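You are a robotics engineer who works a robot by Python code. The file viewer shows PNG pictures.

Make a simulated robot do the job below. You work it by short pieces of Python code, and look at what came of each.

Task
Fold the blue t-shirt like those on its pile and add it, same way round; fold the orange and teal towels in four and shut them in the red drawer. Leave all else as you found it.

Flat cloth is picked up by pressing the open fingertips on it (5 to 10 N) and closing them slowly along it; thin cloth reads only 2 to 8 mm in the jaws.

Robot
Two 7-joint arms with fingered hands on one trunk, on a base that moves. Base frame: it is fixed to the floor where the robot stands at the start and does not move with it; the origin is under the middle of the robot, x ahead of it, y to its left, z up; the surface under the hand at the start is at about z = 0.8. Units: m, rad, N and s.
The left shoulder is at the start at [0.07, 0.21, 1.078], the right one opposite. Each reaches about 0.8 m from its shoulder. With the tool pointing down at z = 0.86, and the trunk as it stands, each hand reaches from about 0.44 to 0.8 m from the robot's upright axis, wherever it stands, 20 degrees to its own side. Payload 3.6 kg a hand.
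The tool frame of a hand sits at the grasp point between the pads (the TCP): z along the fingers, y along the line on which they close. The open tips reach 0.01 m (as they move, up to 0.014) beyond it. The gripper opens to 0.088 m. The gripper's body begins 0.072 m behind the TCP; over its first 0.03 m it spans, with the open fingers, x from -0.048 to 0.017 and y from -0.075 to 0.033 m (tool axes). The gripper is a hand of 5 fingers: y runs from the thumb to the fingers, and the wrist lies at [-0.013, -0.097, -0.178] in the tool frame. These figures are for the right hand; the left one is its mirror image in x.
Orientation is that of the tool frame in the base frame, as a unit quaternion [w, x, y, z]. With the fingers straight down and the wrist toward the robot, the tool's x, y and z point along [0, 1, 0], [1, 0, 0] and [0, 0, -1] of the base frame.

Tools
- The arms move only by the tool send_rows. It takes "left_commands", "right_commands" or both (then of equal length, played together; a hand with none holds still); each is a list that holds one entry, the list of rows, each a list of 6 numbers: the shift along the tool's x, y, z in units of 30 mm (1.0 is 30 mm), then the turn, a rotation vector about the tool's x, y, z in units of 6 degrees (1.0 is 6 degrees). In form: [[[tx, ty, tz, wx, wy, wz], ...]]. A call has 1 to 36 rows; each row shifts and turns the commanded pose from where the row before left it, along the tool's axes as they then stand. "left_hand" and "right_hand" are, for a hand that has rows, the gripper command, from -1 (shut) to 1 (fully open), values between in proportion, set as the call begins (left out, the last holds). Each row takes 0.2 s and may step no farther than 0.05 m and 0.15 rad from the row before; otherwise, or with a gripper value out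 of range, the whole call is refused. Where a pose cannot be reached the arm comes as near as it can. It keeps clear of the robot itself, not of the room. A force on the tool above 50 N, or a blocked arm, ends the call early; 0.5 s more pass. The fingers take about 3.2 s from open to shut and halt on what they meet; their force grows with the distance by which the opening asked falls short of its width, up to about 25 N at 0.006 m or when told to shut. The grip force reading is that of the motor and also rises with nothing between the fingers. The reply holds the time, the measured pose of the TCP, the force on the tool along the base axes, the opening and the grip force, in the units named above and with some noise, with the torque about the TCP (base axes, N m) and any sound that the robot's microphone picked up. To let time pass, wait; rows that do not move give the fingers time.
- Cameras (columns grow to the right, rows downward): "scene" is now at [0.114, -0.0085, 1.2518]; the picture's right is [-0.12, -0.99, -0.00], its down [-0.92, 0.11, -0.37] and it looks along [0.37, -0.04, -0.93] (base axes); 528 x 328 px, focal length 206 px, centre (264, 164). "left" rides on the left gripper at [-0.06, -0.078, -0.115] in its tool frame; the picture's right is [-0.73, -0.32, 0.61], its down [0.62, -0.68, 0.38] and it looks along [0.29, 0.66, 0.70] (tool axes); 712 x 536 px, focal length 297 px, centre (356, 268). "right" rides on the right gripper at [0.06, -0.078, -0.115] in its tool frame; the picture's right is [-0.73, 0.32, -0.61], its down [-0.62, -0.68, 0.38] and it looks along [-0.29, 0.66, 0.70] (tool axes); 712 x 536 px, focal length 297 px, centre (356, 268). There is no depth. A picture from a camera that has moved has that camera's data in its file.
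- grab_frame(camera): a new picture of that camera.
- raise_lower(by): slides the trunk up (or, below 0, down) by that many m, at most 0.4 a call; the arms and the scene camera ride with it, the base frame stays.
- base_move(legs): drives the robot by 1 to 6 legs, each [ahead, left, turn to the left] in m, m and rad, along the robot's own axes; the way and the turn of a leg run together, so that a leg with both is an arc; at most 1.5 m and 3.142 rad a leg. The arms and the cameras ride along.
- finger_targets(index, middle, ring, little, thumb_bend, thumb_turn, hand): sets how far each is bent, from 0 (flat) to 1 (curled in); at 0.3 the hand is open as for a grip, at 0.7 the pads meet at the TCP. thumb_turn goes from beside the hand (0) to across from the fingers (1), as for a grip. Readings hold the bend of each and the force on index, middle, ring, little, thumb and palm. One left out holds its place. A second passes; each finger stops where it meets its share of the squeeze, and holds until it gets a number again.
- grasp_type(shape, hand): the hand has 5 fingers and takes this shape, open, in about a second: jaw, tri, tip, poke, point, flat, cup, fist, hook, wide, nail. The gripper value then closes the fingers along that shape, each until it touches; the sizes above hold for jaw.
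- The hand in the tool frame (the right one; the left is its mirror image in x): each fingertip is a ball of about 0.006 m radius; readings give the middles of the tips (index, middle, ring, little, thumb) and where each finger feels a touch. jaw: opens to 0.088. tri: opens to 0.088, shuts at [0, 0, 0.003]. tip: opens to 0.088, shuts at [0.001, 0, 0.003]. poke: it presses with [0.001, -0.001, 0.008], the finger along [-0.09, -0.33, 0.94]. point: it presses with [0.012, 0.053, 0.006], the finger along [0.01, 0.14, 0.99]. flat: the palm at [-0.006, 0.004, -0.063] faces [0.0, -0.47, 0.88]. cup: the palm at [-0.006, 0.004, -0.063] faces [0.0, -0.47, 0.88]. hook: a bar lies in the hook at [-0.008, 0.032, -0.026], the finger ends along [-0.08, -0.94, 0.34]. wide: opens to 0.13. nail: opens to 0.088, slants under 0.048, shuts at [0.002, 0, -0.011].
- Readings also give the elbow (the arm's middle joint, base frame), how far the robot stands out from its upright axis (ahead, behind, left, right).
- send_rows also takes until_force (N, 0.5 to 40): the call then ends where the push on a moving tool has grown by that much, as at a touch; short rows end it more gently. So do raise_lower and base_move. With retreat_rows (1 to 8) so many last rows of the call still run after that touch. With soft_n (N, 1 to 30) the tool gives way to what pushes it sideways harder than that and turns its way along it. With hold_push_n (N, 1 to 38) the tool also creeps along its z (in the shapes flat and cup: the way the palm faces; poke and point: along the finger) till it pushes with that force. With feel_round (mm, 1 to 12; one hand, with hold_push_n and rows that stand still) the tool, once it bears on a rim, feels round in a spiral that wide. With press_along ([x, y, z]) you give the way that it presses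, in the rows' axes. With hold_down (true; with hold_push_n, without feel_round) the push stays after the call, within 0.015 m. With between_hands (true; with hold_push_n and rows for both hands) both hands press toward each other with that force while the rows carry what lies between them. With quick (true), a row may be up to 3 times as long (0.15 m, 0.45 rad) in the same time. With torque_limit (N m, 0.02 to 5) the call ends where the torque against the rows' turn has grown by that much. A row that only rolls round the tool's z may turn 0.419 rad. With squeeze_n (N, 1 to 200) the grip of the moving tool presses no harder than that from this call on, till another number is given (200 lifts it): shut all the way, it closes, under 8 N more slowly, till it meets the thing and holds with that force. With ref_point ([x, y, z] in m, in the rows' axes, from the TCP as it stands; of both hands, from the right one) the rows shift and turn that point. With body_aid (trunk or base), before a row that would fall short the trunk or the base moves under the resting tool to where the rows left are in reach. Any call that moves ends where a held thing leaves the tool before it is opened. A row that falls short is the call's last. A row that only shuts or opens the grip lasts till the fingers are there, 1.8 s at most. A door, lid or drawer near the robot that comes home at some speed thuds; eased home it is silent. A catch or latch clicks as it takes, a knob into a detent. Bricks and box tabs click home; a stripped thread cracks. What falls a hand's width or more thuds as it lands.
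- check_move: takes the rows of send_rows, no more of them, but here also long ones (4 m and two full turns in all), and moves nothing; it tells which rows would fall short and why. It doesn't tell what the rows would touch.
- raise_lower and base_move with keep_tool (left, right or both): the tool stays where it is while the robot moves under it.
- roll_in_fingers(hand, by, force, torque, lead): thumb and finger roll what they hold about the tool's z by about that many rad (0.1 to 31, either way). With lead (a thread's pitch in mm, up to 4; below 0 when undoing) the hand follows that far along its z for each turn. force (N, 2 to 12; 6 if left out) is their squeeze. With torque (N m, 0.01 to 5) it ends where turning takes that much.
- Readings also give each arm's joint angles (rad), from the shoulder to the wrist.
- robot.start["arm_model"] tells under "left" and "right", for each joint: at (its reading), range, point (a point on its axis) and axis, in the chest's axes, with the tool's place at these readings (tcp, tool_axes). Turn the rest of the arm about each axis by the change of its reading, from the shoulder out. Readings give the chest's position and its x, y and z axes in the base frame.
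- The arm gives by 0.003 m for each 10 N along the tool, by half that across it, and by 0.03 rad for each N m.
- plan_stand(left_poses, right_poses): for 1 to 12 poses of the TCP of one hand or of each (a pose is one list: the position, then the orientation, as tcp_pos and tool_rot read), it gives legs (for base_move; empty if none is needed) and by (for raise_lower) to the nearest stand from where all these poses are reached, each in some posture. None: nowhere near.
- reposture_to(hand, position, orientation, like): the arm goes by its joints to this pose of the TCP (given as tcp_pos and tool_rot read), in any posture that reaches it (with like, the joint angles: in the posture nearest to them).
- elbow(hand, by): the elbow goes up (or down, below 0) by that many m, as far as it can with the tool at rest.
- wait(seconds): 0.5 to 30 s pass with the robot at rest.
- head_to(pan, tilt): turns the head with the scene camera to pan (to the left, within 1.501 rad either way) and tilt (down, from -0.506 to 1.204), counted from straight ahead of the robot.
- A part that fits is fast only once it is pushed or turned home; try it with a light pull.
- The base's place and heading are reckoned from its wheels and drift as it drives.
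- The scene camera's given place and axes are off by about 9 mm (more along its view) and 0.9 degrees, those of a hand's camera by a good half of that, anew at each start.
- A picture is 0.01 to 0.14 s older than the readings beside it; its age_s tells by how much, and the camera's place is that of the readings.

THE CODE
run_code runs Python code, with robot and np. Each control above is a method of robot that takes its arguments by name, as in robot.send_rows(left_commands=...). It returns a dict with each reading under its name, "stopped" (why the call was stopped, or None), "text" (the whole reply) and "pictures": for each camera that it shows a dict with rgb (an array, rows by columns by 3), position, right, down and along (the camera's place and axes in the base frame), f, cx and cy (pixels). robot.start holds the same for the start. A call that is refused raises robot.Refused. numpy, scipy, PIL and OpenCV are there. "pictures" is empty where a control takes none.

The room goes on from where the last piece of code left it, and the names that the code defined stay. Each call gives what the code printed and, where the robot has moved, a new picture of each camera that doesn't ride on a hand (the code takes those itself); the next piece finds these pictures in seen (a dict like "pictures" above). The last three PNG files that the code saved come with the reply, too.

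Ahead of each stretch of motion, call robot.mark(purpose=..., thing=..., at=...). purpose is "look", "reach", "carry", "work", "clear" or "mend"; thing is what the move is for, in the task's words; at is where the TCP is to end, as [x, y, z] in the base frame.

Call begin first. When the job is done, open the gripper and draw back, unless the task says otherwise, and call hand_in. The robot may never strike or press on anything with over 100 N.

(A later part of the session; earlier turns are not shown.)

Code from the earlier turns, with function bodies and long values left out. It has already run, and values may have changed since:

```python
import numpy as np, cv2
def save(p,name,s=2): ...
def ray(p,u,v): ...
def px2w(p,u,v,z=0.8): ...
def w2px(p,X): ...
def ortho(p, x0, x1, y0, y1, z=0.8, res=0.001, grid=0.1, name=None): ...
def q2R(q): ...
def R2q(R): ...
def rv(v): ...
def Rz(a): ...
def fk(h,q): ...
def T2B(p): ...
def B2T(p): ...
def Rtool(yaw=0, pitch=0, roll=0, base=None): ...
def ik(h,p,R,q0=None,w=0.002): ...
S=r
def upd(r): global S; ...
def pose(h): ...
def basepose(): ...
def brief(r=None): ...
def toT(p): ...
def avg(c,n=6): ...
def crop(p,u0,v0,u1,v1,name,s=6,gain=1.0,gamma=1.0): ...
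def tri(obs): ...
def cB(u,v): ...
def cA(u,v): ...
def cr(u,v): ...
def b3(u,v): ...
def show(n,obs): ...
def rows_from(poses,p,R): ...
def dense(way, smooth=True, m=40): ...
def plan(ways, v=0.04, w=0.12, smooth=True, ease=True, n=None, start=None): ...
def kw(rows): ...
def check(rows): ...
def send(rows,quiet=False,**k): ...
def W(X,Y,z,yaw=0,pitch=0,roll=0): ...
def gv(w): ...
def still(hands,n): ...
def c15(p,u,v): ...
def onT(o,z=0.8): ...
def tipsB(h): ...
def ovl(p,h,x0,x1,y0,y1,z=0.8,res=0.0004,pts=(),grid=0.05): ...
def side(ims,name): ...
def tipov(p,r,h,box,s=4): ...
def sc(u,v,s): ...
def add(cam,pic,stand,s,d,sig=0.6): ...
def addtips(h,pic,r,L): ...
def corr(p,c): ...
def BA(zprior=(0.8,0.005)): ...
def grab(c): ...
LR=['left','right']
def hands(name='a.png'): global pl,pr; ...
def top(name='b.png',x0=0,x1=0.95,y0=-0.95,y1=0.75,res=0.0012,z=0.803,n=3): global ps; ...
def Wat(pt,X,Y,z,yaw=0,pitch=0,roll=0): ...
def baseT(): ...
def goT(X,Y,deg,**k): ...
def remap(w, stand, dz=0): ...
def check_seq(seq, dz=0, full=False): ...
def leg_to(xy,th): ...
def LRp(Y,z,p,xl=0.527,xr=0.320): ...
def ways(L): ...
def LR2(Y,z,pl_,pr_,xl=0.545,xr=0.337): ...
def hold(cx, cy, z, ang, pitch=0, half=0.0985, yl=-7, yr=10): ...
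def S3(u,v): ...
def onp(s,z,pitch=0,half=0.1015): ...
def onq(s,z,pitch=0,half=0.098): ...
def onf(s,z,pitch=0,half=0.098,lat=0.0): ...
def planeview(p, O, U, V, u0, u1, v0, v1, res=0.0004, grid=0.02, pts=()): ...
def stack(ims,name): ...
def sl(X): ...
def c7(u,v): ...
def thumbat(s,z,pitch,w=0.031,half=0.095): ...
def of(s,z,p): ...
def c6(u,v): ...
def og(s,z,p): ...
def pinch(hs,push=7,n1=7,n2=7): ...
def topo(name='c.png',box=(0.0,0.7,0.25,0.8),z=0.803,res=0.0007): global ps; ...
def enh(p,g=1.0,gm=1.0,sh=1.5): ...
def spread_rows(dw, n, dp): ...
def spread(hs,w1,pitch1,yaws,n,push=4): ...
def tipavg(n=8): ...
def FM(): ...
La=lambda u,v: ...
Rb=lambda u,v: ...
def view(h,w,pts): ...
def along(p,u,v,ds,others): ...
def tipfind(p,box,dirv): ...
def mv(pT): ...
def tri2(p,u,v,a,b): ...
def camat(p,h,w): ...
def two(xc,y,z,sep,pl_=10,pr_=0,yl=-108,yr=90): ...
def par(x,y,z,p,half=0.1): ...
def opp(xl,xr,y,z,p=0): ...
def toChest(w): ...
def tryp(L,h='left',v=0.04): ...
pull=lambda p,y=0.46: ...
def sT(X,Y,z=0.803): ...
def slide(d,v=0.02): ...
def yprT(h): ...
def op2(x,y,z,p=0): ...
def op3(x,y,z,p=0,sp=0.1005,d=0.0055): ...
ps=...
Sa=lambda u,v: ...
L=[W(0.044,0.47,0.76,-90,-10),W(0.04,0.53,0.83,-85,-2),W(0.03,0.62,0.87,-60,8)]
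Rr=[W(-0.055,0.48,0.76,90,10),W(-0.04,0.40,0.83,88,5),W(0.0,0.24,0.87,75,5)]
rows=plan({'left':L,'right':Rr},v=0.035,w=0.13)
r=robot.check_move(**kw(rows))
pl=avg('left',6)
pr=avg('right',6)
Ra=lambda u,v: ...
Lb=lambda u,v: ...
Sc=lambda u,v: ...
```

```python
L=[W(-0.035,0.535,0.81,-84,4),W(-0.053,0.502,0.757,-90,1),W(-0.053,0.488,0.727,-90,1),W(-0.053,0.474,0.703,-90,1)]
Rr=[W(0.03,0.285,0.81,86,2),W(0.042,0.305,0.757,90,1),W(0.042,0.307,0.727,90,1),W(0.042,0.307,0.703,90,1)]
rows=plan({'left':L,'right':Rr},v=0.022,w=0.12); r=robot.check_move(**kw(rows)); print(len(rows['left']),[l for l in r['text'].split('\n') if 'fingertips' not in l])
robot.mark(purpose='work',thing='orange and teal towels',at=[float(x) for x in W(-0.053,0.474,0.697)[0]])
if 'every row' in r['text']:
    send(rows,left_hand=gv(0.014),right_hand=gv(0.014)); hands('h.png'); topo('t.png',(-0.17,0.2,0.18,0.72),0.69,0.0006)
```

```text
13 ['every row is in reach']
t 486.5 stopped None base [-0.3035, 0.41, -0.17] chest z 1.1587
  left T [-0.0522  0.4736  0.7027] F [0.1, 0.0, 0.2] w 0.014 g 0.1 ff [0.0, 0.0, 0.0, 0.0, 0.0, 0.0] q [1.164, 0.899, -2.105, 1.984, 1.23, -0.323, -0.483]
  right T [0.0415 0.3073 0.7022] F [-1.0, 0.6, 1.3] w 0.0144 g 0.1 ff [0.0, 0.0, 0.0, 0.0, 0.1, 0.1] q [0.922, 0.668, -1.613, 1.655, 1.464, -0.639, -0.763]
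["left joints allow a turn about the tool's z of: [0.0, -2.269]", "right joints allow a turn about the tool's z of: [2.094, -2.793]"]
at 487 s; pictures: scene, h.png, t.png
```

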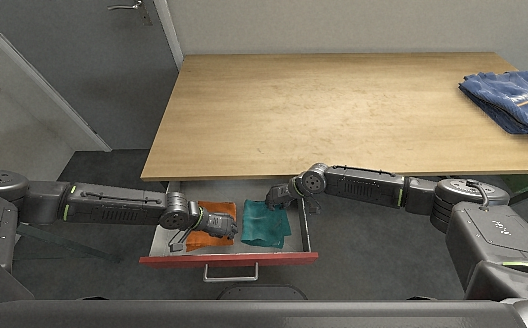

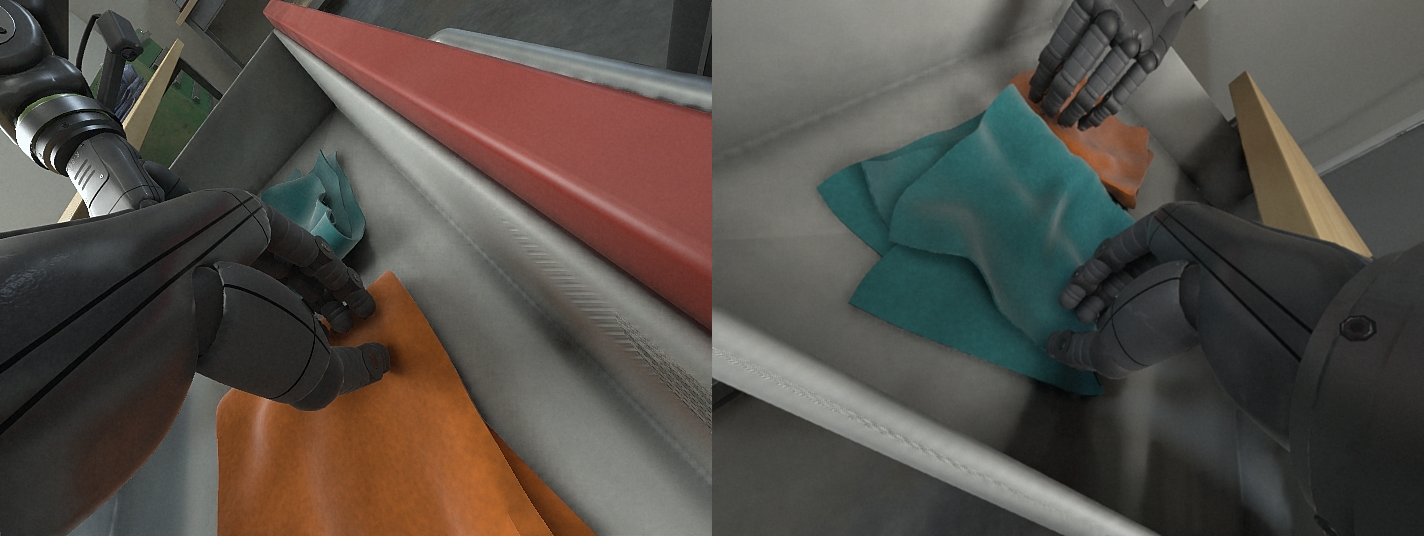

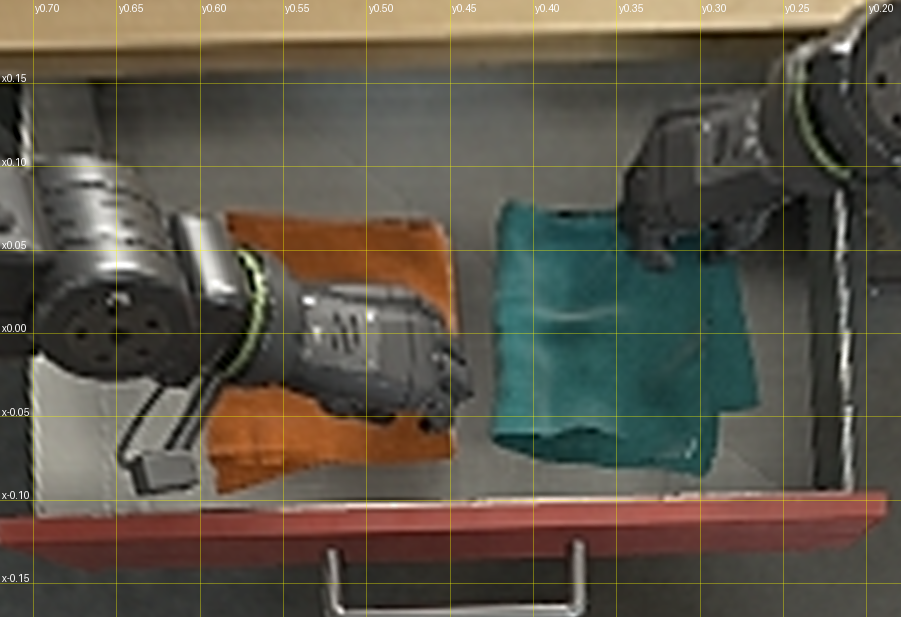

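```python
send(still(LR,5),hold_push_n=4)
push=lambda p,y=0.436:[W(x,y+(x+0.17)*0.0236,0.7145,1.3,p) for x in (-0.171,-0.1,0.0,0.084)]
cands=[[W(-0.052,0.475,0.76,-88,2),W(-0.04,0.46,0.815,-50,15),W(-0.07,0.42,0.825,-10,30),W(-0.167,0.43,0.806,0,35),W(-0.182,0.436,0.755,1.3,35)],
[W(-0.052,0.475,0.76,-88,2),W(-0.03,0.42,0.815,-45,10),W(-0.06,0.375,0.822,0,28),W(-0.167,0.43,0.806,0,35),W(-0.182,0.436,0.755,1.3,35)],
[W(-0.052,0.475,0.76,-88,2),W(-0.04,0.44,0.81,-60,22),W(-0.08,0.41,0.82,-25,35),W(-0.167,0.43,0.806,-5,36),W(-0.182,0.436,0.755,1.3,35)]]
for c in cands: tryp(c+push(35))
```

```text
t 487.8 stopped None base [-0.3035, 0.41, -0.17] chest z 1.1587
  left T [-0.0524  0.4733  0.6977] F [0.5, -0.3, 0.6] w 0.014 g 0.1 ff [0.1, 0.0, 0.0, 0.1, 0.0, 0.1] q [1.154, 0.89, -2.107, 1.97, 1.232, -0.314, -0.489]
  right T [0.0413 0.3072 0.6996] F [-0.7, 0.5, 1.2] w 0.0144 g 0.0 ff [0.0, 0.1, 0.0, 0.0, 0.0, 0.1] q [0.916, 0.667, -1.613, 1.648, 1.464, -0.635, -0.766]
["left joints allow a turn about the tool's z of: [0.0, -2.269]", "right joints allow a turn about the tool's z of: [2.094, -2.793]"]
26 ['every row is in reach']
27 ['every row is in reach']
24 ['every row is in reach']
at 488 s; pictures: scene
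```

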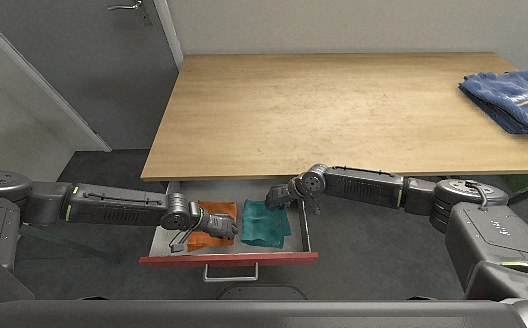

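```python
L=[W(-0.052,0.475,0.76,-88,2),W(-0.04,0.45,0.812,-56,19),W(-0.08,0.415,0.823,-20,33),W(-0.167,0.43,0.808,-3,35),W(-0.183,0.436,0.757,1.3,35)]
Rr=[W(0.041,0.307,0.76,89,2),W(0.03,0.29,0.82,85,5),W(0.01,0.24,0.86,78,5),W(0.0,0.19,0.88,72,5),W(0.0,0.16,0.885,70,5)]
rows=plan({'left':L,'right':Rr},v=0.035,w=0.13); r=robot.check_move(**kw(rows)); print(len(rows['left']),[l for l in r['text'].split('\n') if 'fingertips' not in l])
if 'every row' in r['text']:
    robot.mark(purpose='reach',thing='red drawer',at=[float(x) for x in W(-0.171,0.436,0.715)[0]])
    send(rows,left_hand=gv(0.033),right_hand=1); hands('h.png'); topo('t.png',(-0.17,0.2,0.18,0.72),0.69,0.0006)
    pr=avg('right',6); crop(enh(pr,sh=1.2),130,90,350,340,'a.png',s=4,gain=1.6,gamma=0.8)
```

```text
18 ['every row is in reach']
t 492.9 stopped None base [-0.3035, 0.41, -0.17] chest z 1.1583
  left T [-0.1826  0.4352  0.7562] F [0.6, 0.2, -1.3] w 0.0328 g 0.2 ff [0.0, 0.1, 0.1, 0.0, 0.0, 0.0] q [-0.665, 0.562, -1.084, 2.121, -1.682, -1.189, 1.688]
  right T [6.000e-04 1.593e-01 8.855e-01] F [-1.5, -0.4, 1.1] w 0.0819 g 0.1 ff [0.0, 0.1, 0.1, 0.1, 0.1, 0.1] q [1.07, 1.424, -1.435, 2.283, 1.637, -0.67, -0.543]
["left joints allow a turn about the tool's z of: [1.92, 0.0]", "right joints allow a turn about the tool's z of: [0.698, -3.316]"]
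at 493 s; pictures: scene, h.png, t.png, a.png
```

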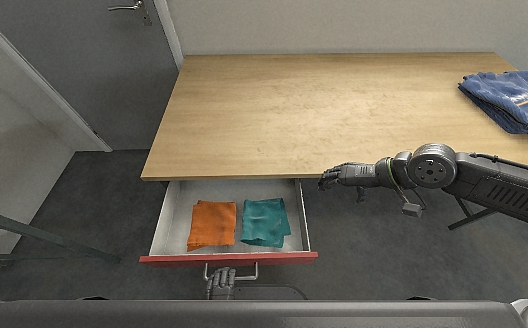

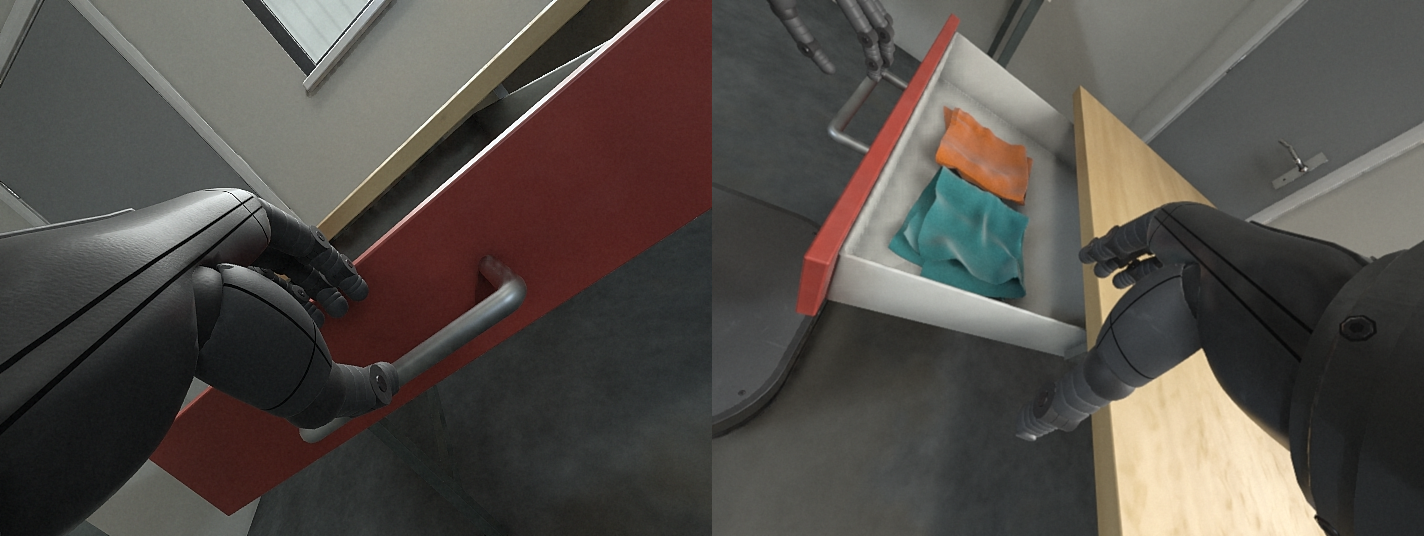

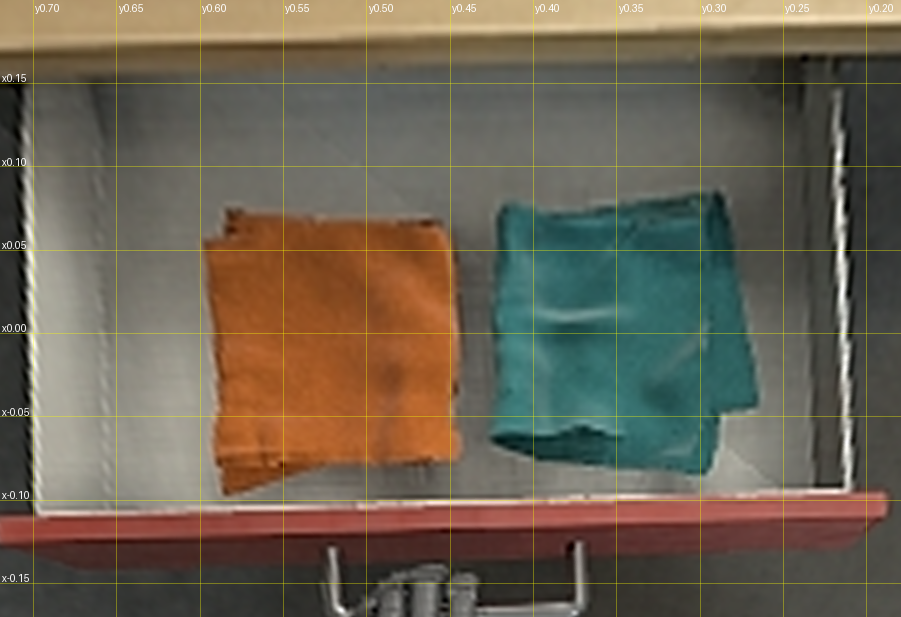

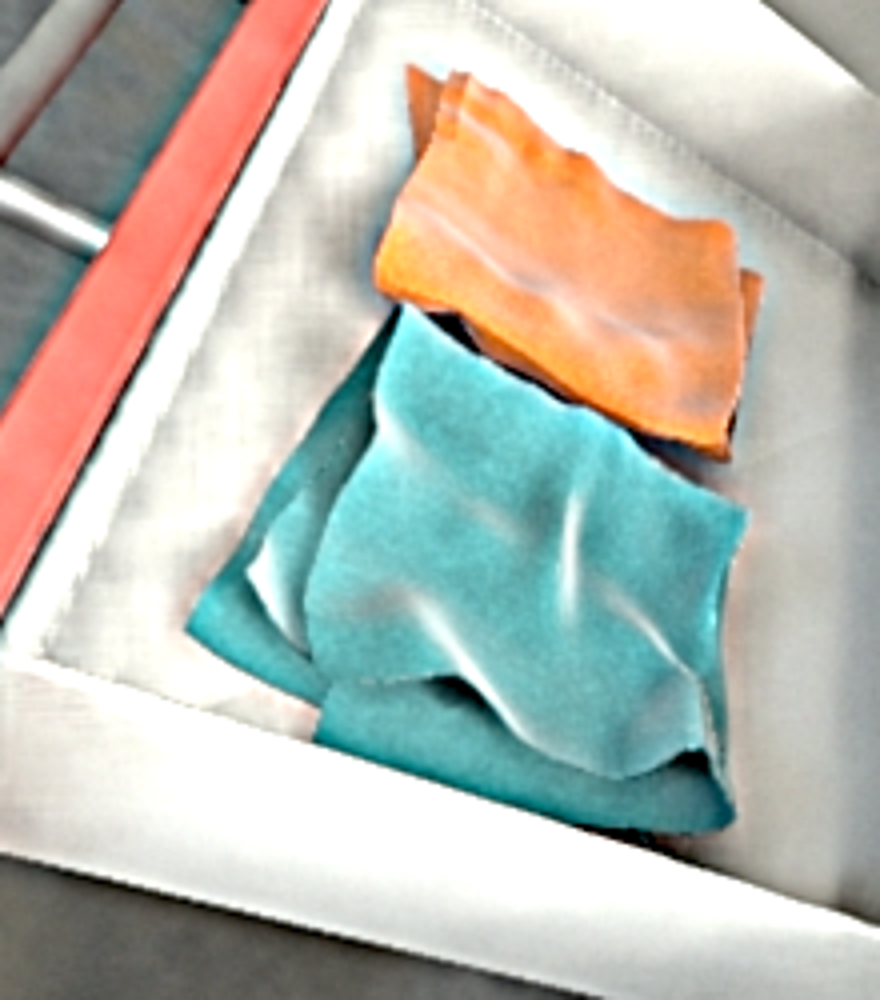

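```python
hb=onT((pl,515,290),0.7215); hb2=onT((pl,440,346),0.7215); print(hb,hb2)
xb=float(hb2[0])+0.0014   # same offset as at the first grasp
w={'left':[W(xb+0.001,0.437,0.716,1.3,35)]}
rows=plan(w,v=0.015); r=robot.check_move(**kw(rows)); print(xb,len(rows['left']),[l for l in r['text'].split('\n') if 'fingertips' not in l])
if 'every row' in r['text'] and abs(xb+0.172)<0.008:
    send(rows,quiet=True)
    robot.mark(purpose='work',thing='red drawer',at=[float(x) for x in W(0.084,0.442,0.714)[0]])
    send(still(['left'],1),left_hand=-1)
    a=np.radians(1.35)
    rows=slide(0.225,v=0.02); r=robot.check_move(**kw(rows)); print(len(rows['left']),[l for l in r['text'].split('\n') if 'fingertips' not in l])
    if 'every row' in r['text'] and max(S['left_finger forces'])>8:
        send(rows,soft_n=8); hands('h.png')
```

```text
[-0.1685  0.3736  0.7215] [-0.1729  0.4165  0.7215]
-0.17149999999999999 4 ['every row is in reach']
t 496.5 stopped None base [-0.3035, 0.41, -0.17] chest z 1.1582
  left T [-0.1681  0.4388  0.7139] F [4.7, -0.6, -0.8] w 0.0008 g 25.4 ff [11.2, 5.9, 2.6, 8.1, 22.7, 0.0] q [-0.599, 0.525, -1.054, 1.974, -1.658, -1.162, 1.77]
  right T [0.0015 0.1596 0.8853] F [-0.9, -0.4, 1.0] w 0.0819 g 0.1 ff [0.0, 0.1, 0.1, 0.1, 0.1, 0.0] q [1.07, 1.426, -1.435, 2.283, 1.639, -0.67, -0.543]
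["left joints allow a turn about the tool's z of: [4.014, -0.349]"]
13 ['every row is in reach']
t 499.7 stopped None base [-0.3036, 0.41, -0.17] chest z 1.1582
  left T [0.0488 0.4432 0.7089] F [-16.0, 3.7, -4.5] w 0.002 g 25.2 ff [0.0, 0.0, 0.0, 0.2, 15.1, 0.1] q [-0.173, 0.372, -0.798, 1.838, -1.107, -0.869, 1.435]
  right T [-4.000e-04  1.593e-01  8.858e-01] F [-0.9, -0.6, 0.3] w 0.0819 g 0.0 ff [0.0, 0.0, 0.0, 0.0, 0.0, 0.1] q [1.07, 1.424, -1.435, 2.283, 1.637, -0.67, -0.543]
["left joints allow a turn about the tool's z of: [2.443, -1.047]"]
at 500 s; pictures: scene, h.png
```

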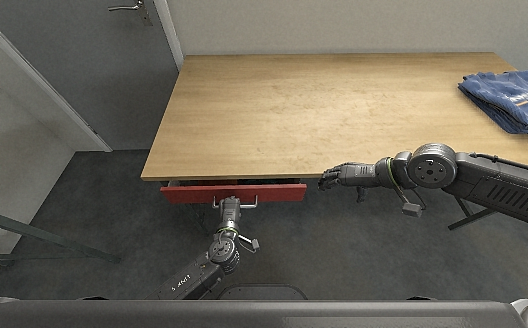

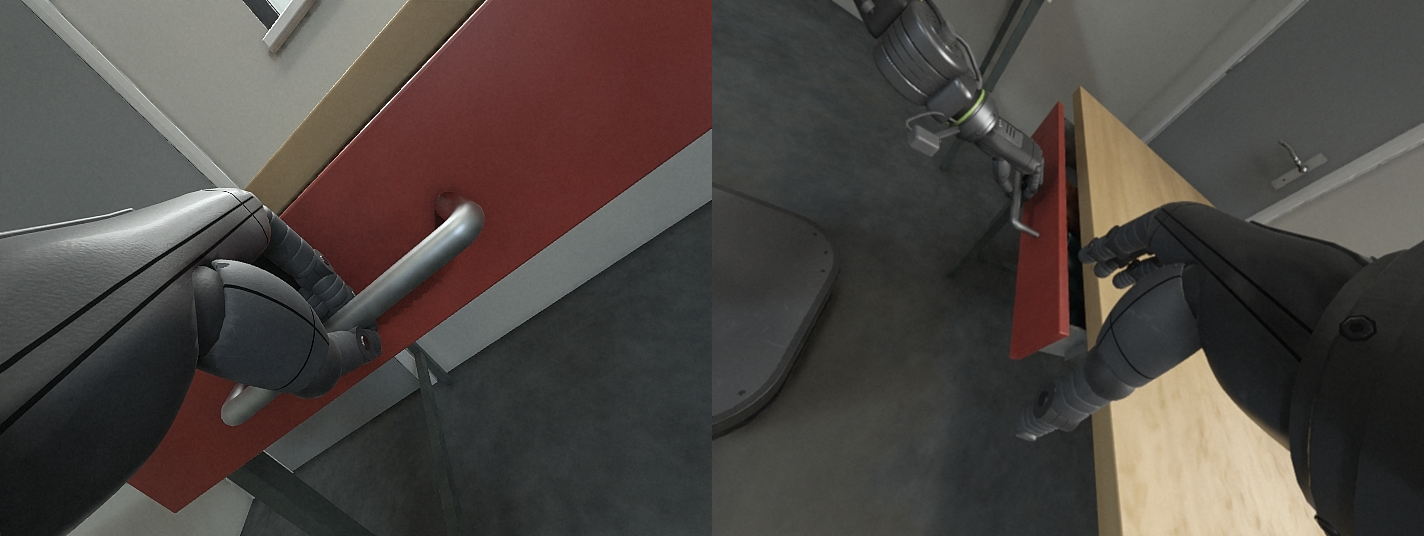

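```python
hb=onT((pl,472,216),0.7215); hb2=onT((pl,400,277),0.7215); print(hb,hb2)
rem=0.0796-float(hb2[0]); print(rem)
rows=slide(rem+0.012,v=0.005); r=robot.check_move(**kw(rows)); print(len(rows['left']),[l for l in r['text'].split('\n') if 'fingertips' not in l])
if 'every row' in r['text'] and 0.02<rem<0.06:
    send(rows,until_force=10); hands('h.png'); print(onT((pl,472,216),0.7215))
```

```text
[0.04   0.3776 0.7215] [0.0373 0.4104 0.7215]
0.042300000000000004
12 ['every row is in reach']
t 502.7 stopped stopped in row 12 (left hand): the force on the tool changed by as much as was asked; the commanded pose now lies on the row's line, as far along as the tool got base [-0.3033, 0.41, -0.17] chest z 1.1583
  left T [0.0961 0.445  0.7032] F [-2.0, 0.6, -9.7] w 0.0012 g 25.5 ff [0.0, 0.1, 0.0, 0.1, 8.9, 0.0] q [-0.072, 0.326, -0.759, 1.728, -1.044, -0.81, 1.41]
  right T [0.0017 0.1593 0.885 ] F [-1.2, 0.4, 0.6] w 0.0819 g 0.1 ff [0.0, 0.0, 0.0, 0.0, 0.0, 0.1] q [1.07, 1.426, -1.435, 2.283, 1.637, -0.67, -0.543]
["left joints allow a turn about the tool's z of: [2.094, -1.047]", 'heard: thud', "stopped in row 12 (left hand): the force on the tool changed by as much as was asked; the commanded pose now lies on the row's line, as far along as the tool got"]
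[0.0712 0.3805 0.7215]
at 503 s; pictures: scene, h.png
```

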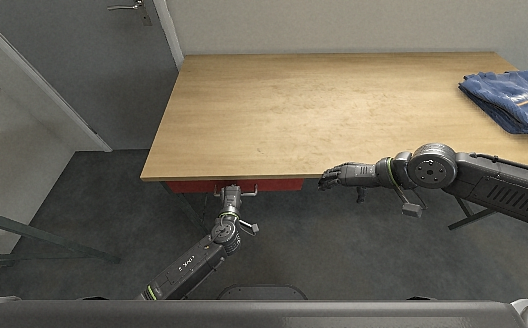

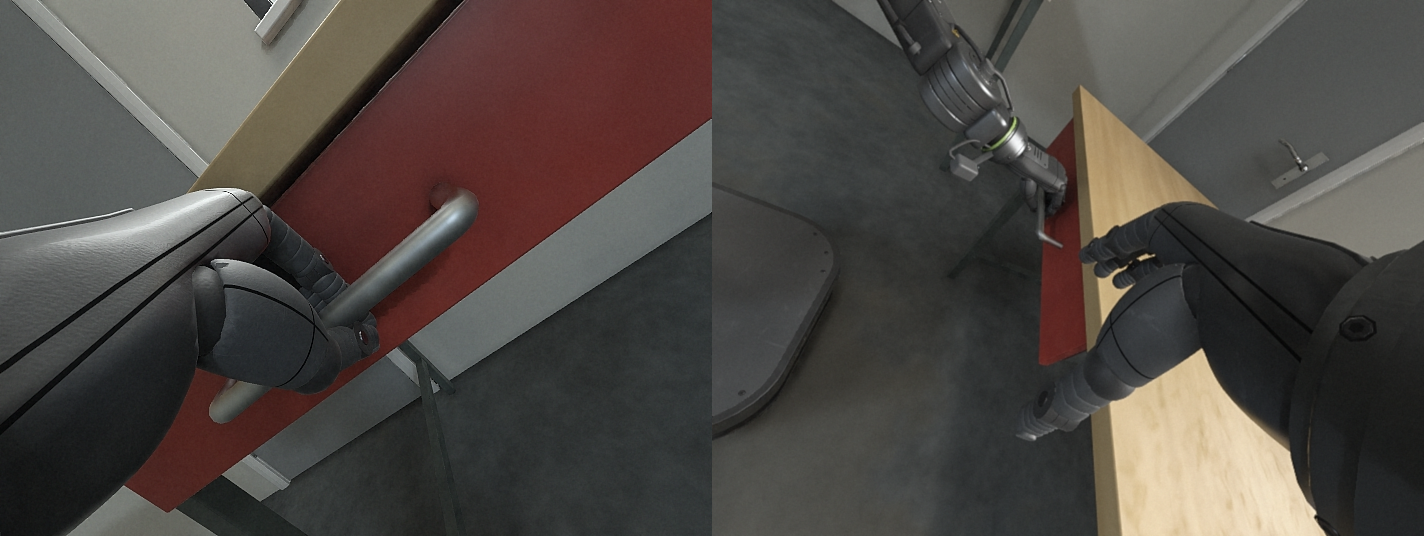

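```python
robot.mark(purpose='clear',thing='red drawer',at=[float(x) for x in W(-0.02,0.50,0.82)[0]])
rows={'left':[[0,0,-0.003/0.03,0,0,0]]*5+[[0.]*6]}
send(rows,left_hand=gv(0.028))
w={'left':[W(0.06,0.445,0.752,1.3,35),W(0.02,0.46,0.79,0,33),W(-0.02,0.50,0.81,0,30)]}
rows=plan(w,v=0.025); r=robot.check_move(**kw(rows)); print(len(rows['left']),[l for l in r['text'].split('\n') if 'fingertips' not in l])
if 'every row' in r['text'] and S['left_gripper_width']>0.02:
    send({'left':rows['left'][:3]},quiet=True); send({'left':rows['left'][3:]},left_hand=1)
    hands('h.png'); topo('t.png',(0.0,0.4,-0.02,0.72),0.803,0.0006)
```

```text
t 504.3 stopped None base [-0.3036, 0.41, -0.17] chest z 1.1583
  left T [0.088  0.4441 0.719 ] F [1.2, 0.6, -1.8] w 0.0304 g 0.0 ff [0.0, 0.1, 0.0, 0.0, 0.0, 0.0] q [-0.093, 0.34, -0.757, 1.805, -1.004, -0.843, 1.349]
  right T [0.001  0.1593 0.8851] F [-0.6, 0.2, 0.4] w 0.0819 g 0.1 ff [0.1, 0.0, 0.0, 0.0, 0.0, 0.0] q [1.07, 1.426, -1.435, 2.283, 1.637, -0.67, -0.543]
["left joints allow a turn about the tool's z of: [2.269, -1.047]"]
8 ['every row is in reach']
t 507.0 stopped None base [-0.3035, 0.41, -0.17] chest z 1.1585
  left T [-0.0201  0.5002  0.8101] F [1.1, 0.5, -1.6] w 0.0858 g 0.1 ff [0.0, 0.0, 0.0, 0.0, 0.1, 0.0] q [-0.403, 0.681, -0.703, 2.41, -0.853, -1.026, 1.21]
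  right T [0.0009 0.1596 0.8852] F [-0.8, -0.1, 0.1] w 0.0819 g 0.1 ff [0.0, 0.0, 0.1, 0.0, 0.0, 0.0] q [1.068, 1.424, -1.435, 2.281, 1.637, -0.67, -0.543]
["left joints allow a turn about the tool's z of: [4.538, -1.047]"]
at 507 s; pictures: scene, h.png, t.png
```

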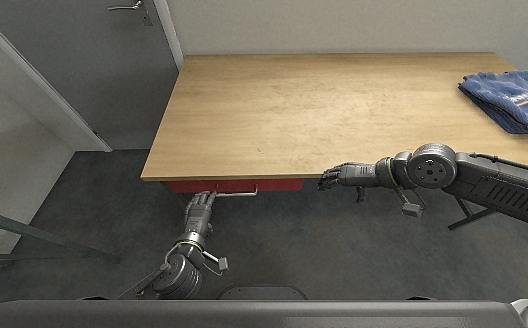

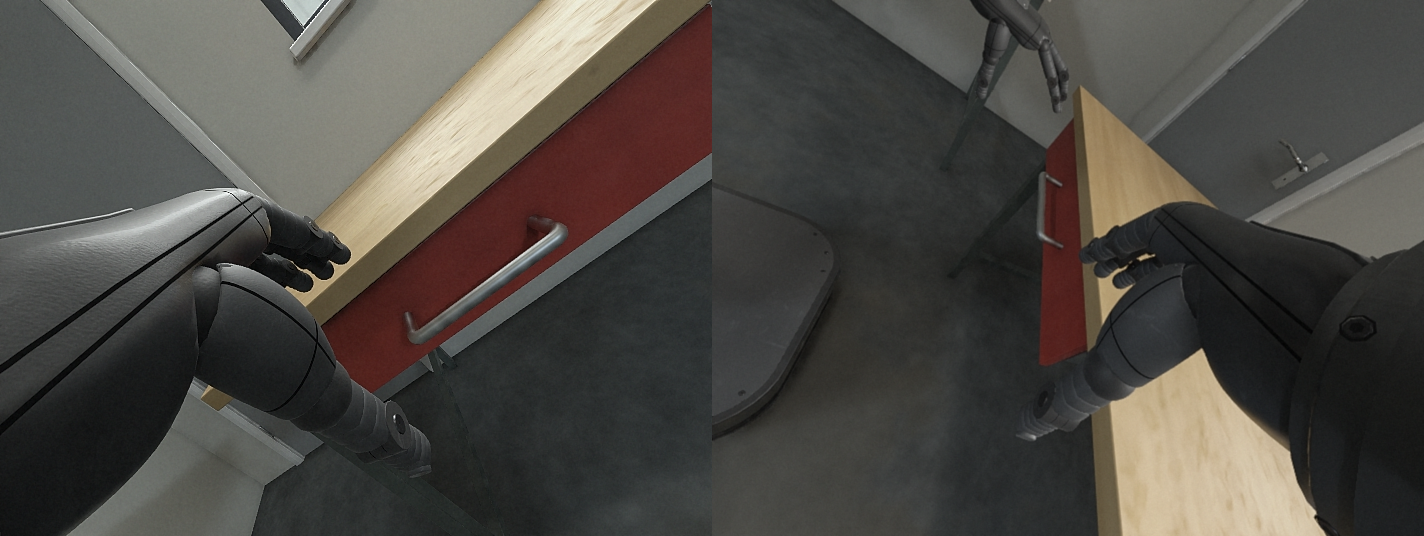

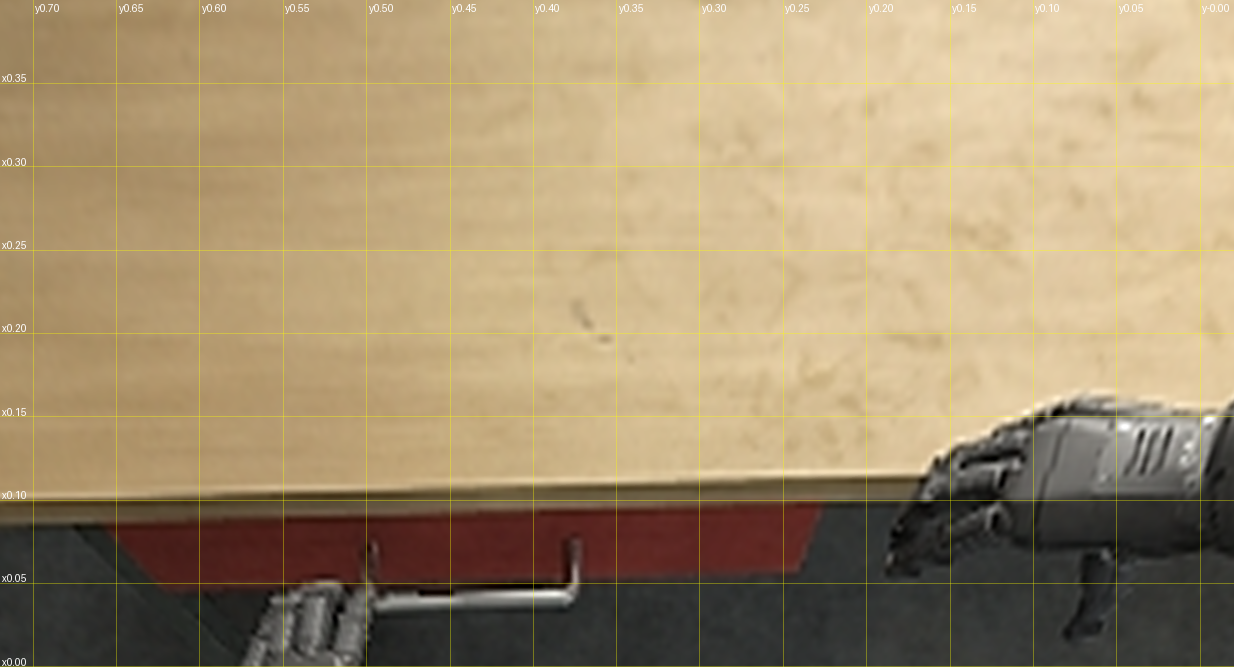

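```python
ps=avg('scene',6); crop(enh(ps,sh=0.8),430,50,528,150,'a.png',s=8,gain=1.3,gamma=0.85)
print(onT((pl,560,233),0.7215),onT((pl,415,337),0.7215)); brief()
```

```text
[0.0834 0.3821 0.7215] [0.0825 0.5196 0.7215]
t 507.0 stopped None base [-0.3035, 0.41, -0.17] chest z 1.1585
  left T [-0.0201  0.5002  0.8101] F [1.1, 0.5, -1.6] w 0.0858 g 0.1 ff [0.0, 0.0, 0.0, 0.0, 0.1, 0.0] q [-0.403, 0.681, -0.703, 2.41, -0.853, -1.026, 1.21]
  right T [0.0009 0.1596 0.8852] F [-0.8, -0.1, 0.1] w 0.0819 g 0.1 ff [0.0, 0.0, 0.1, 0.0, 0.0, 0.0] q [1.068, 1.424, -1.435, 2.281, 1.637, -0.67, -0.543]
at 507 s; pictures: a.png
```

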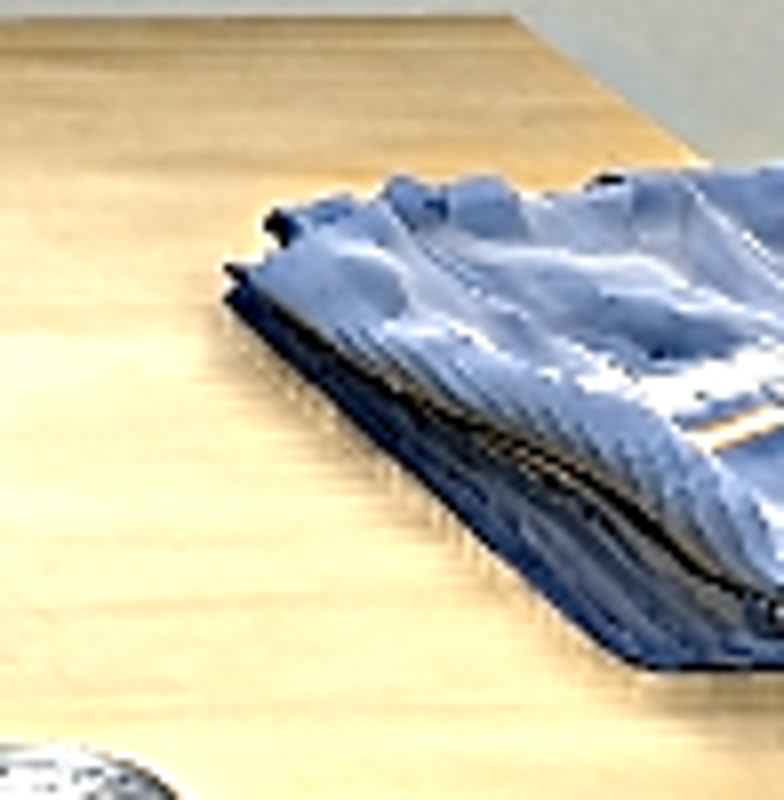

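Request:
hand_in()

```text
Handed in.
```

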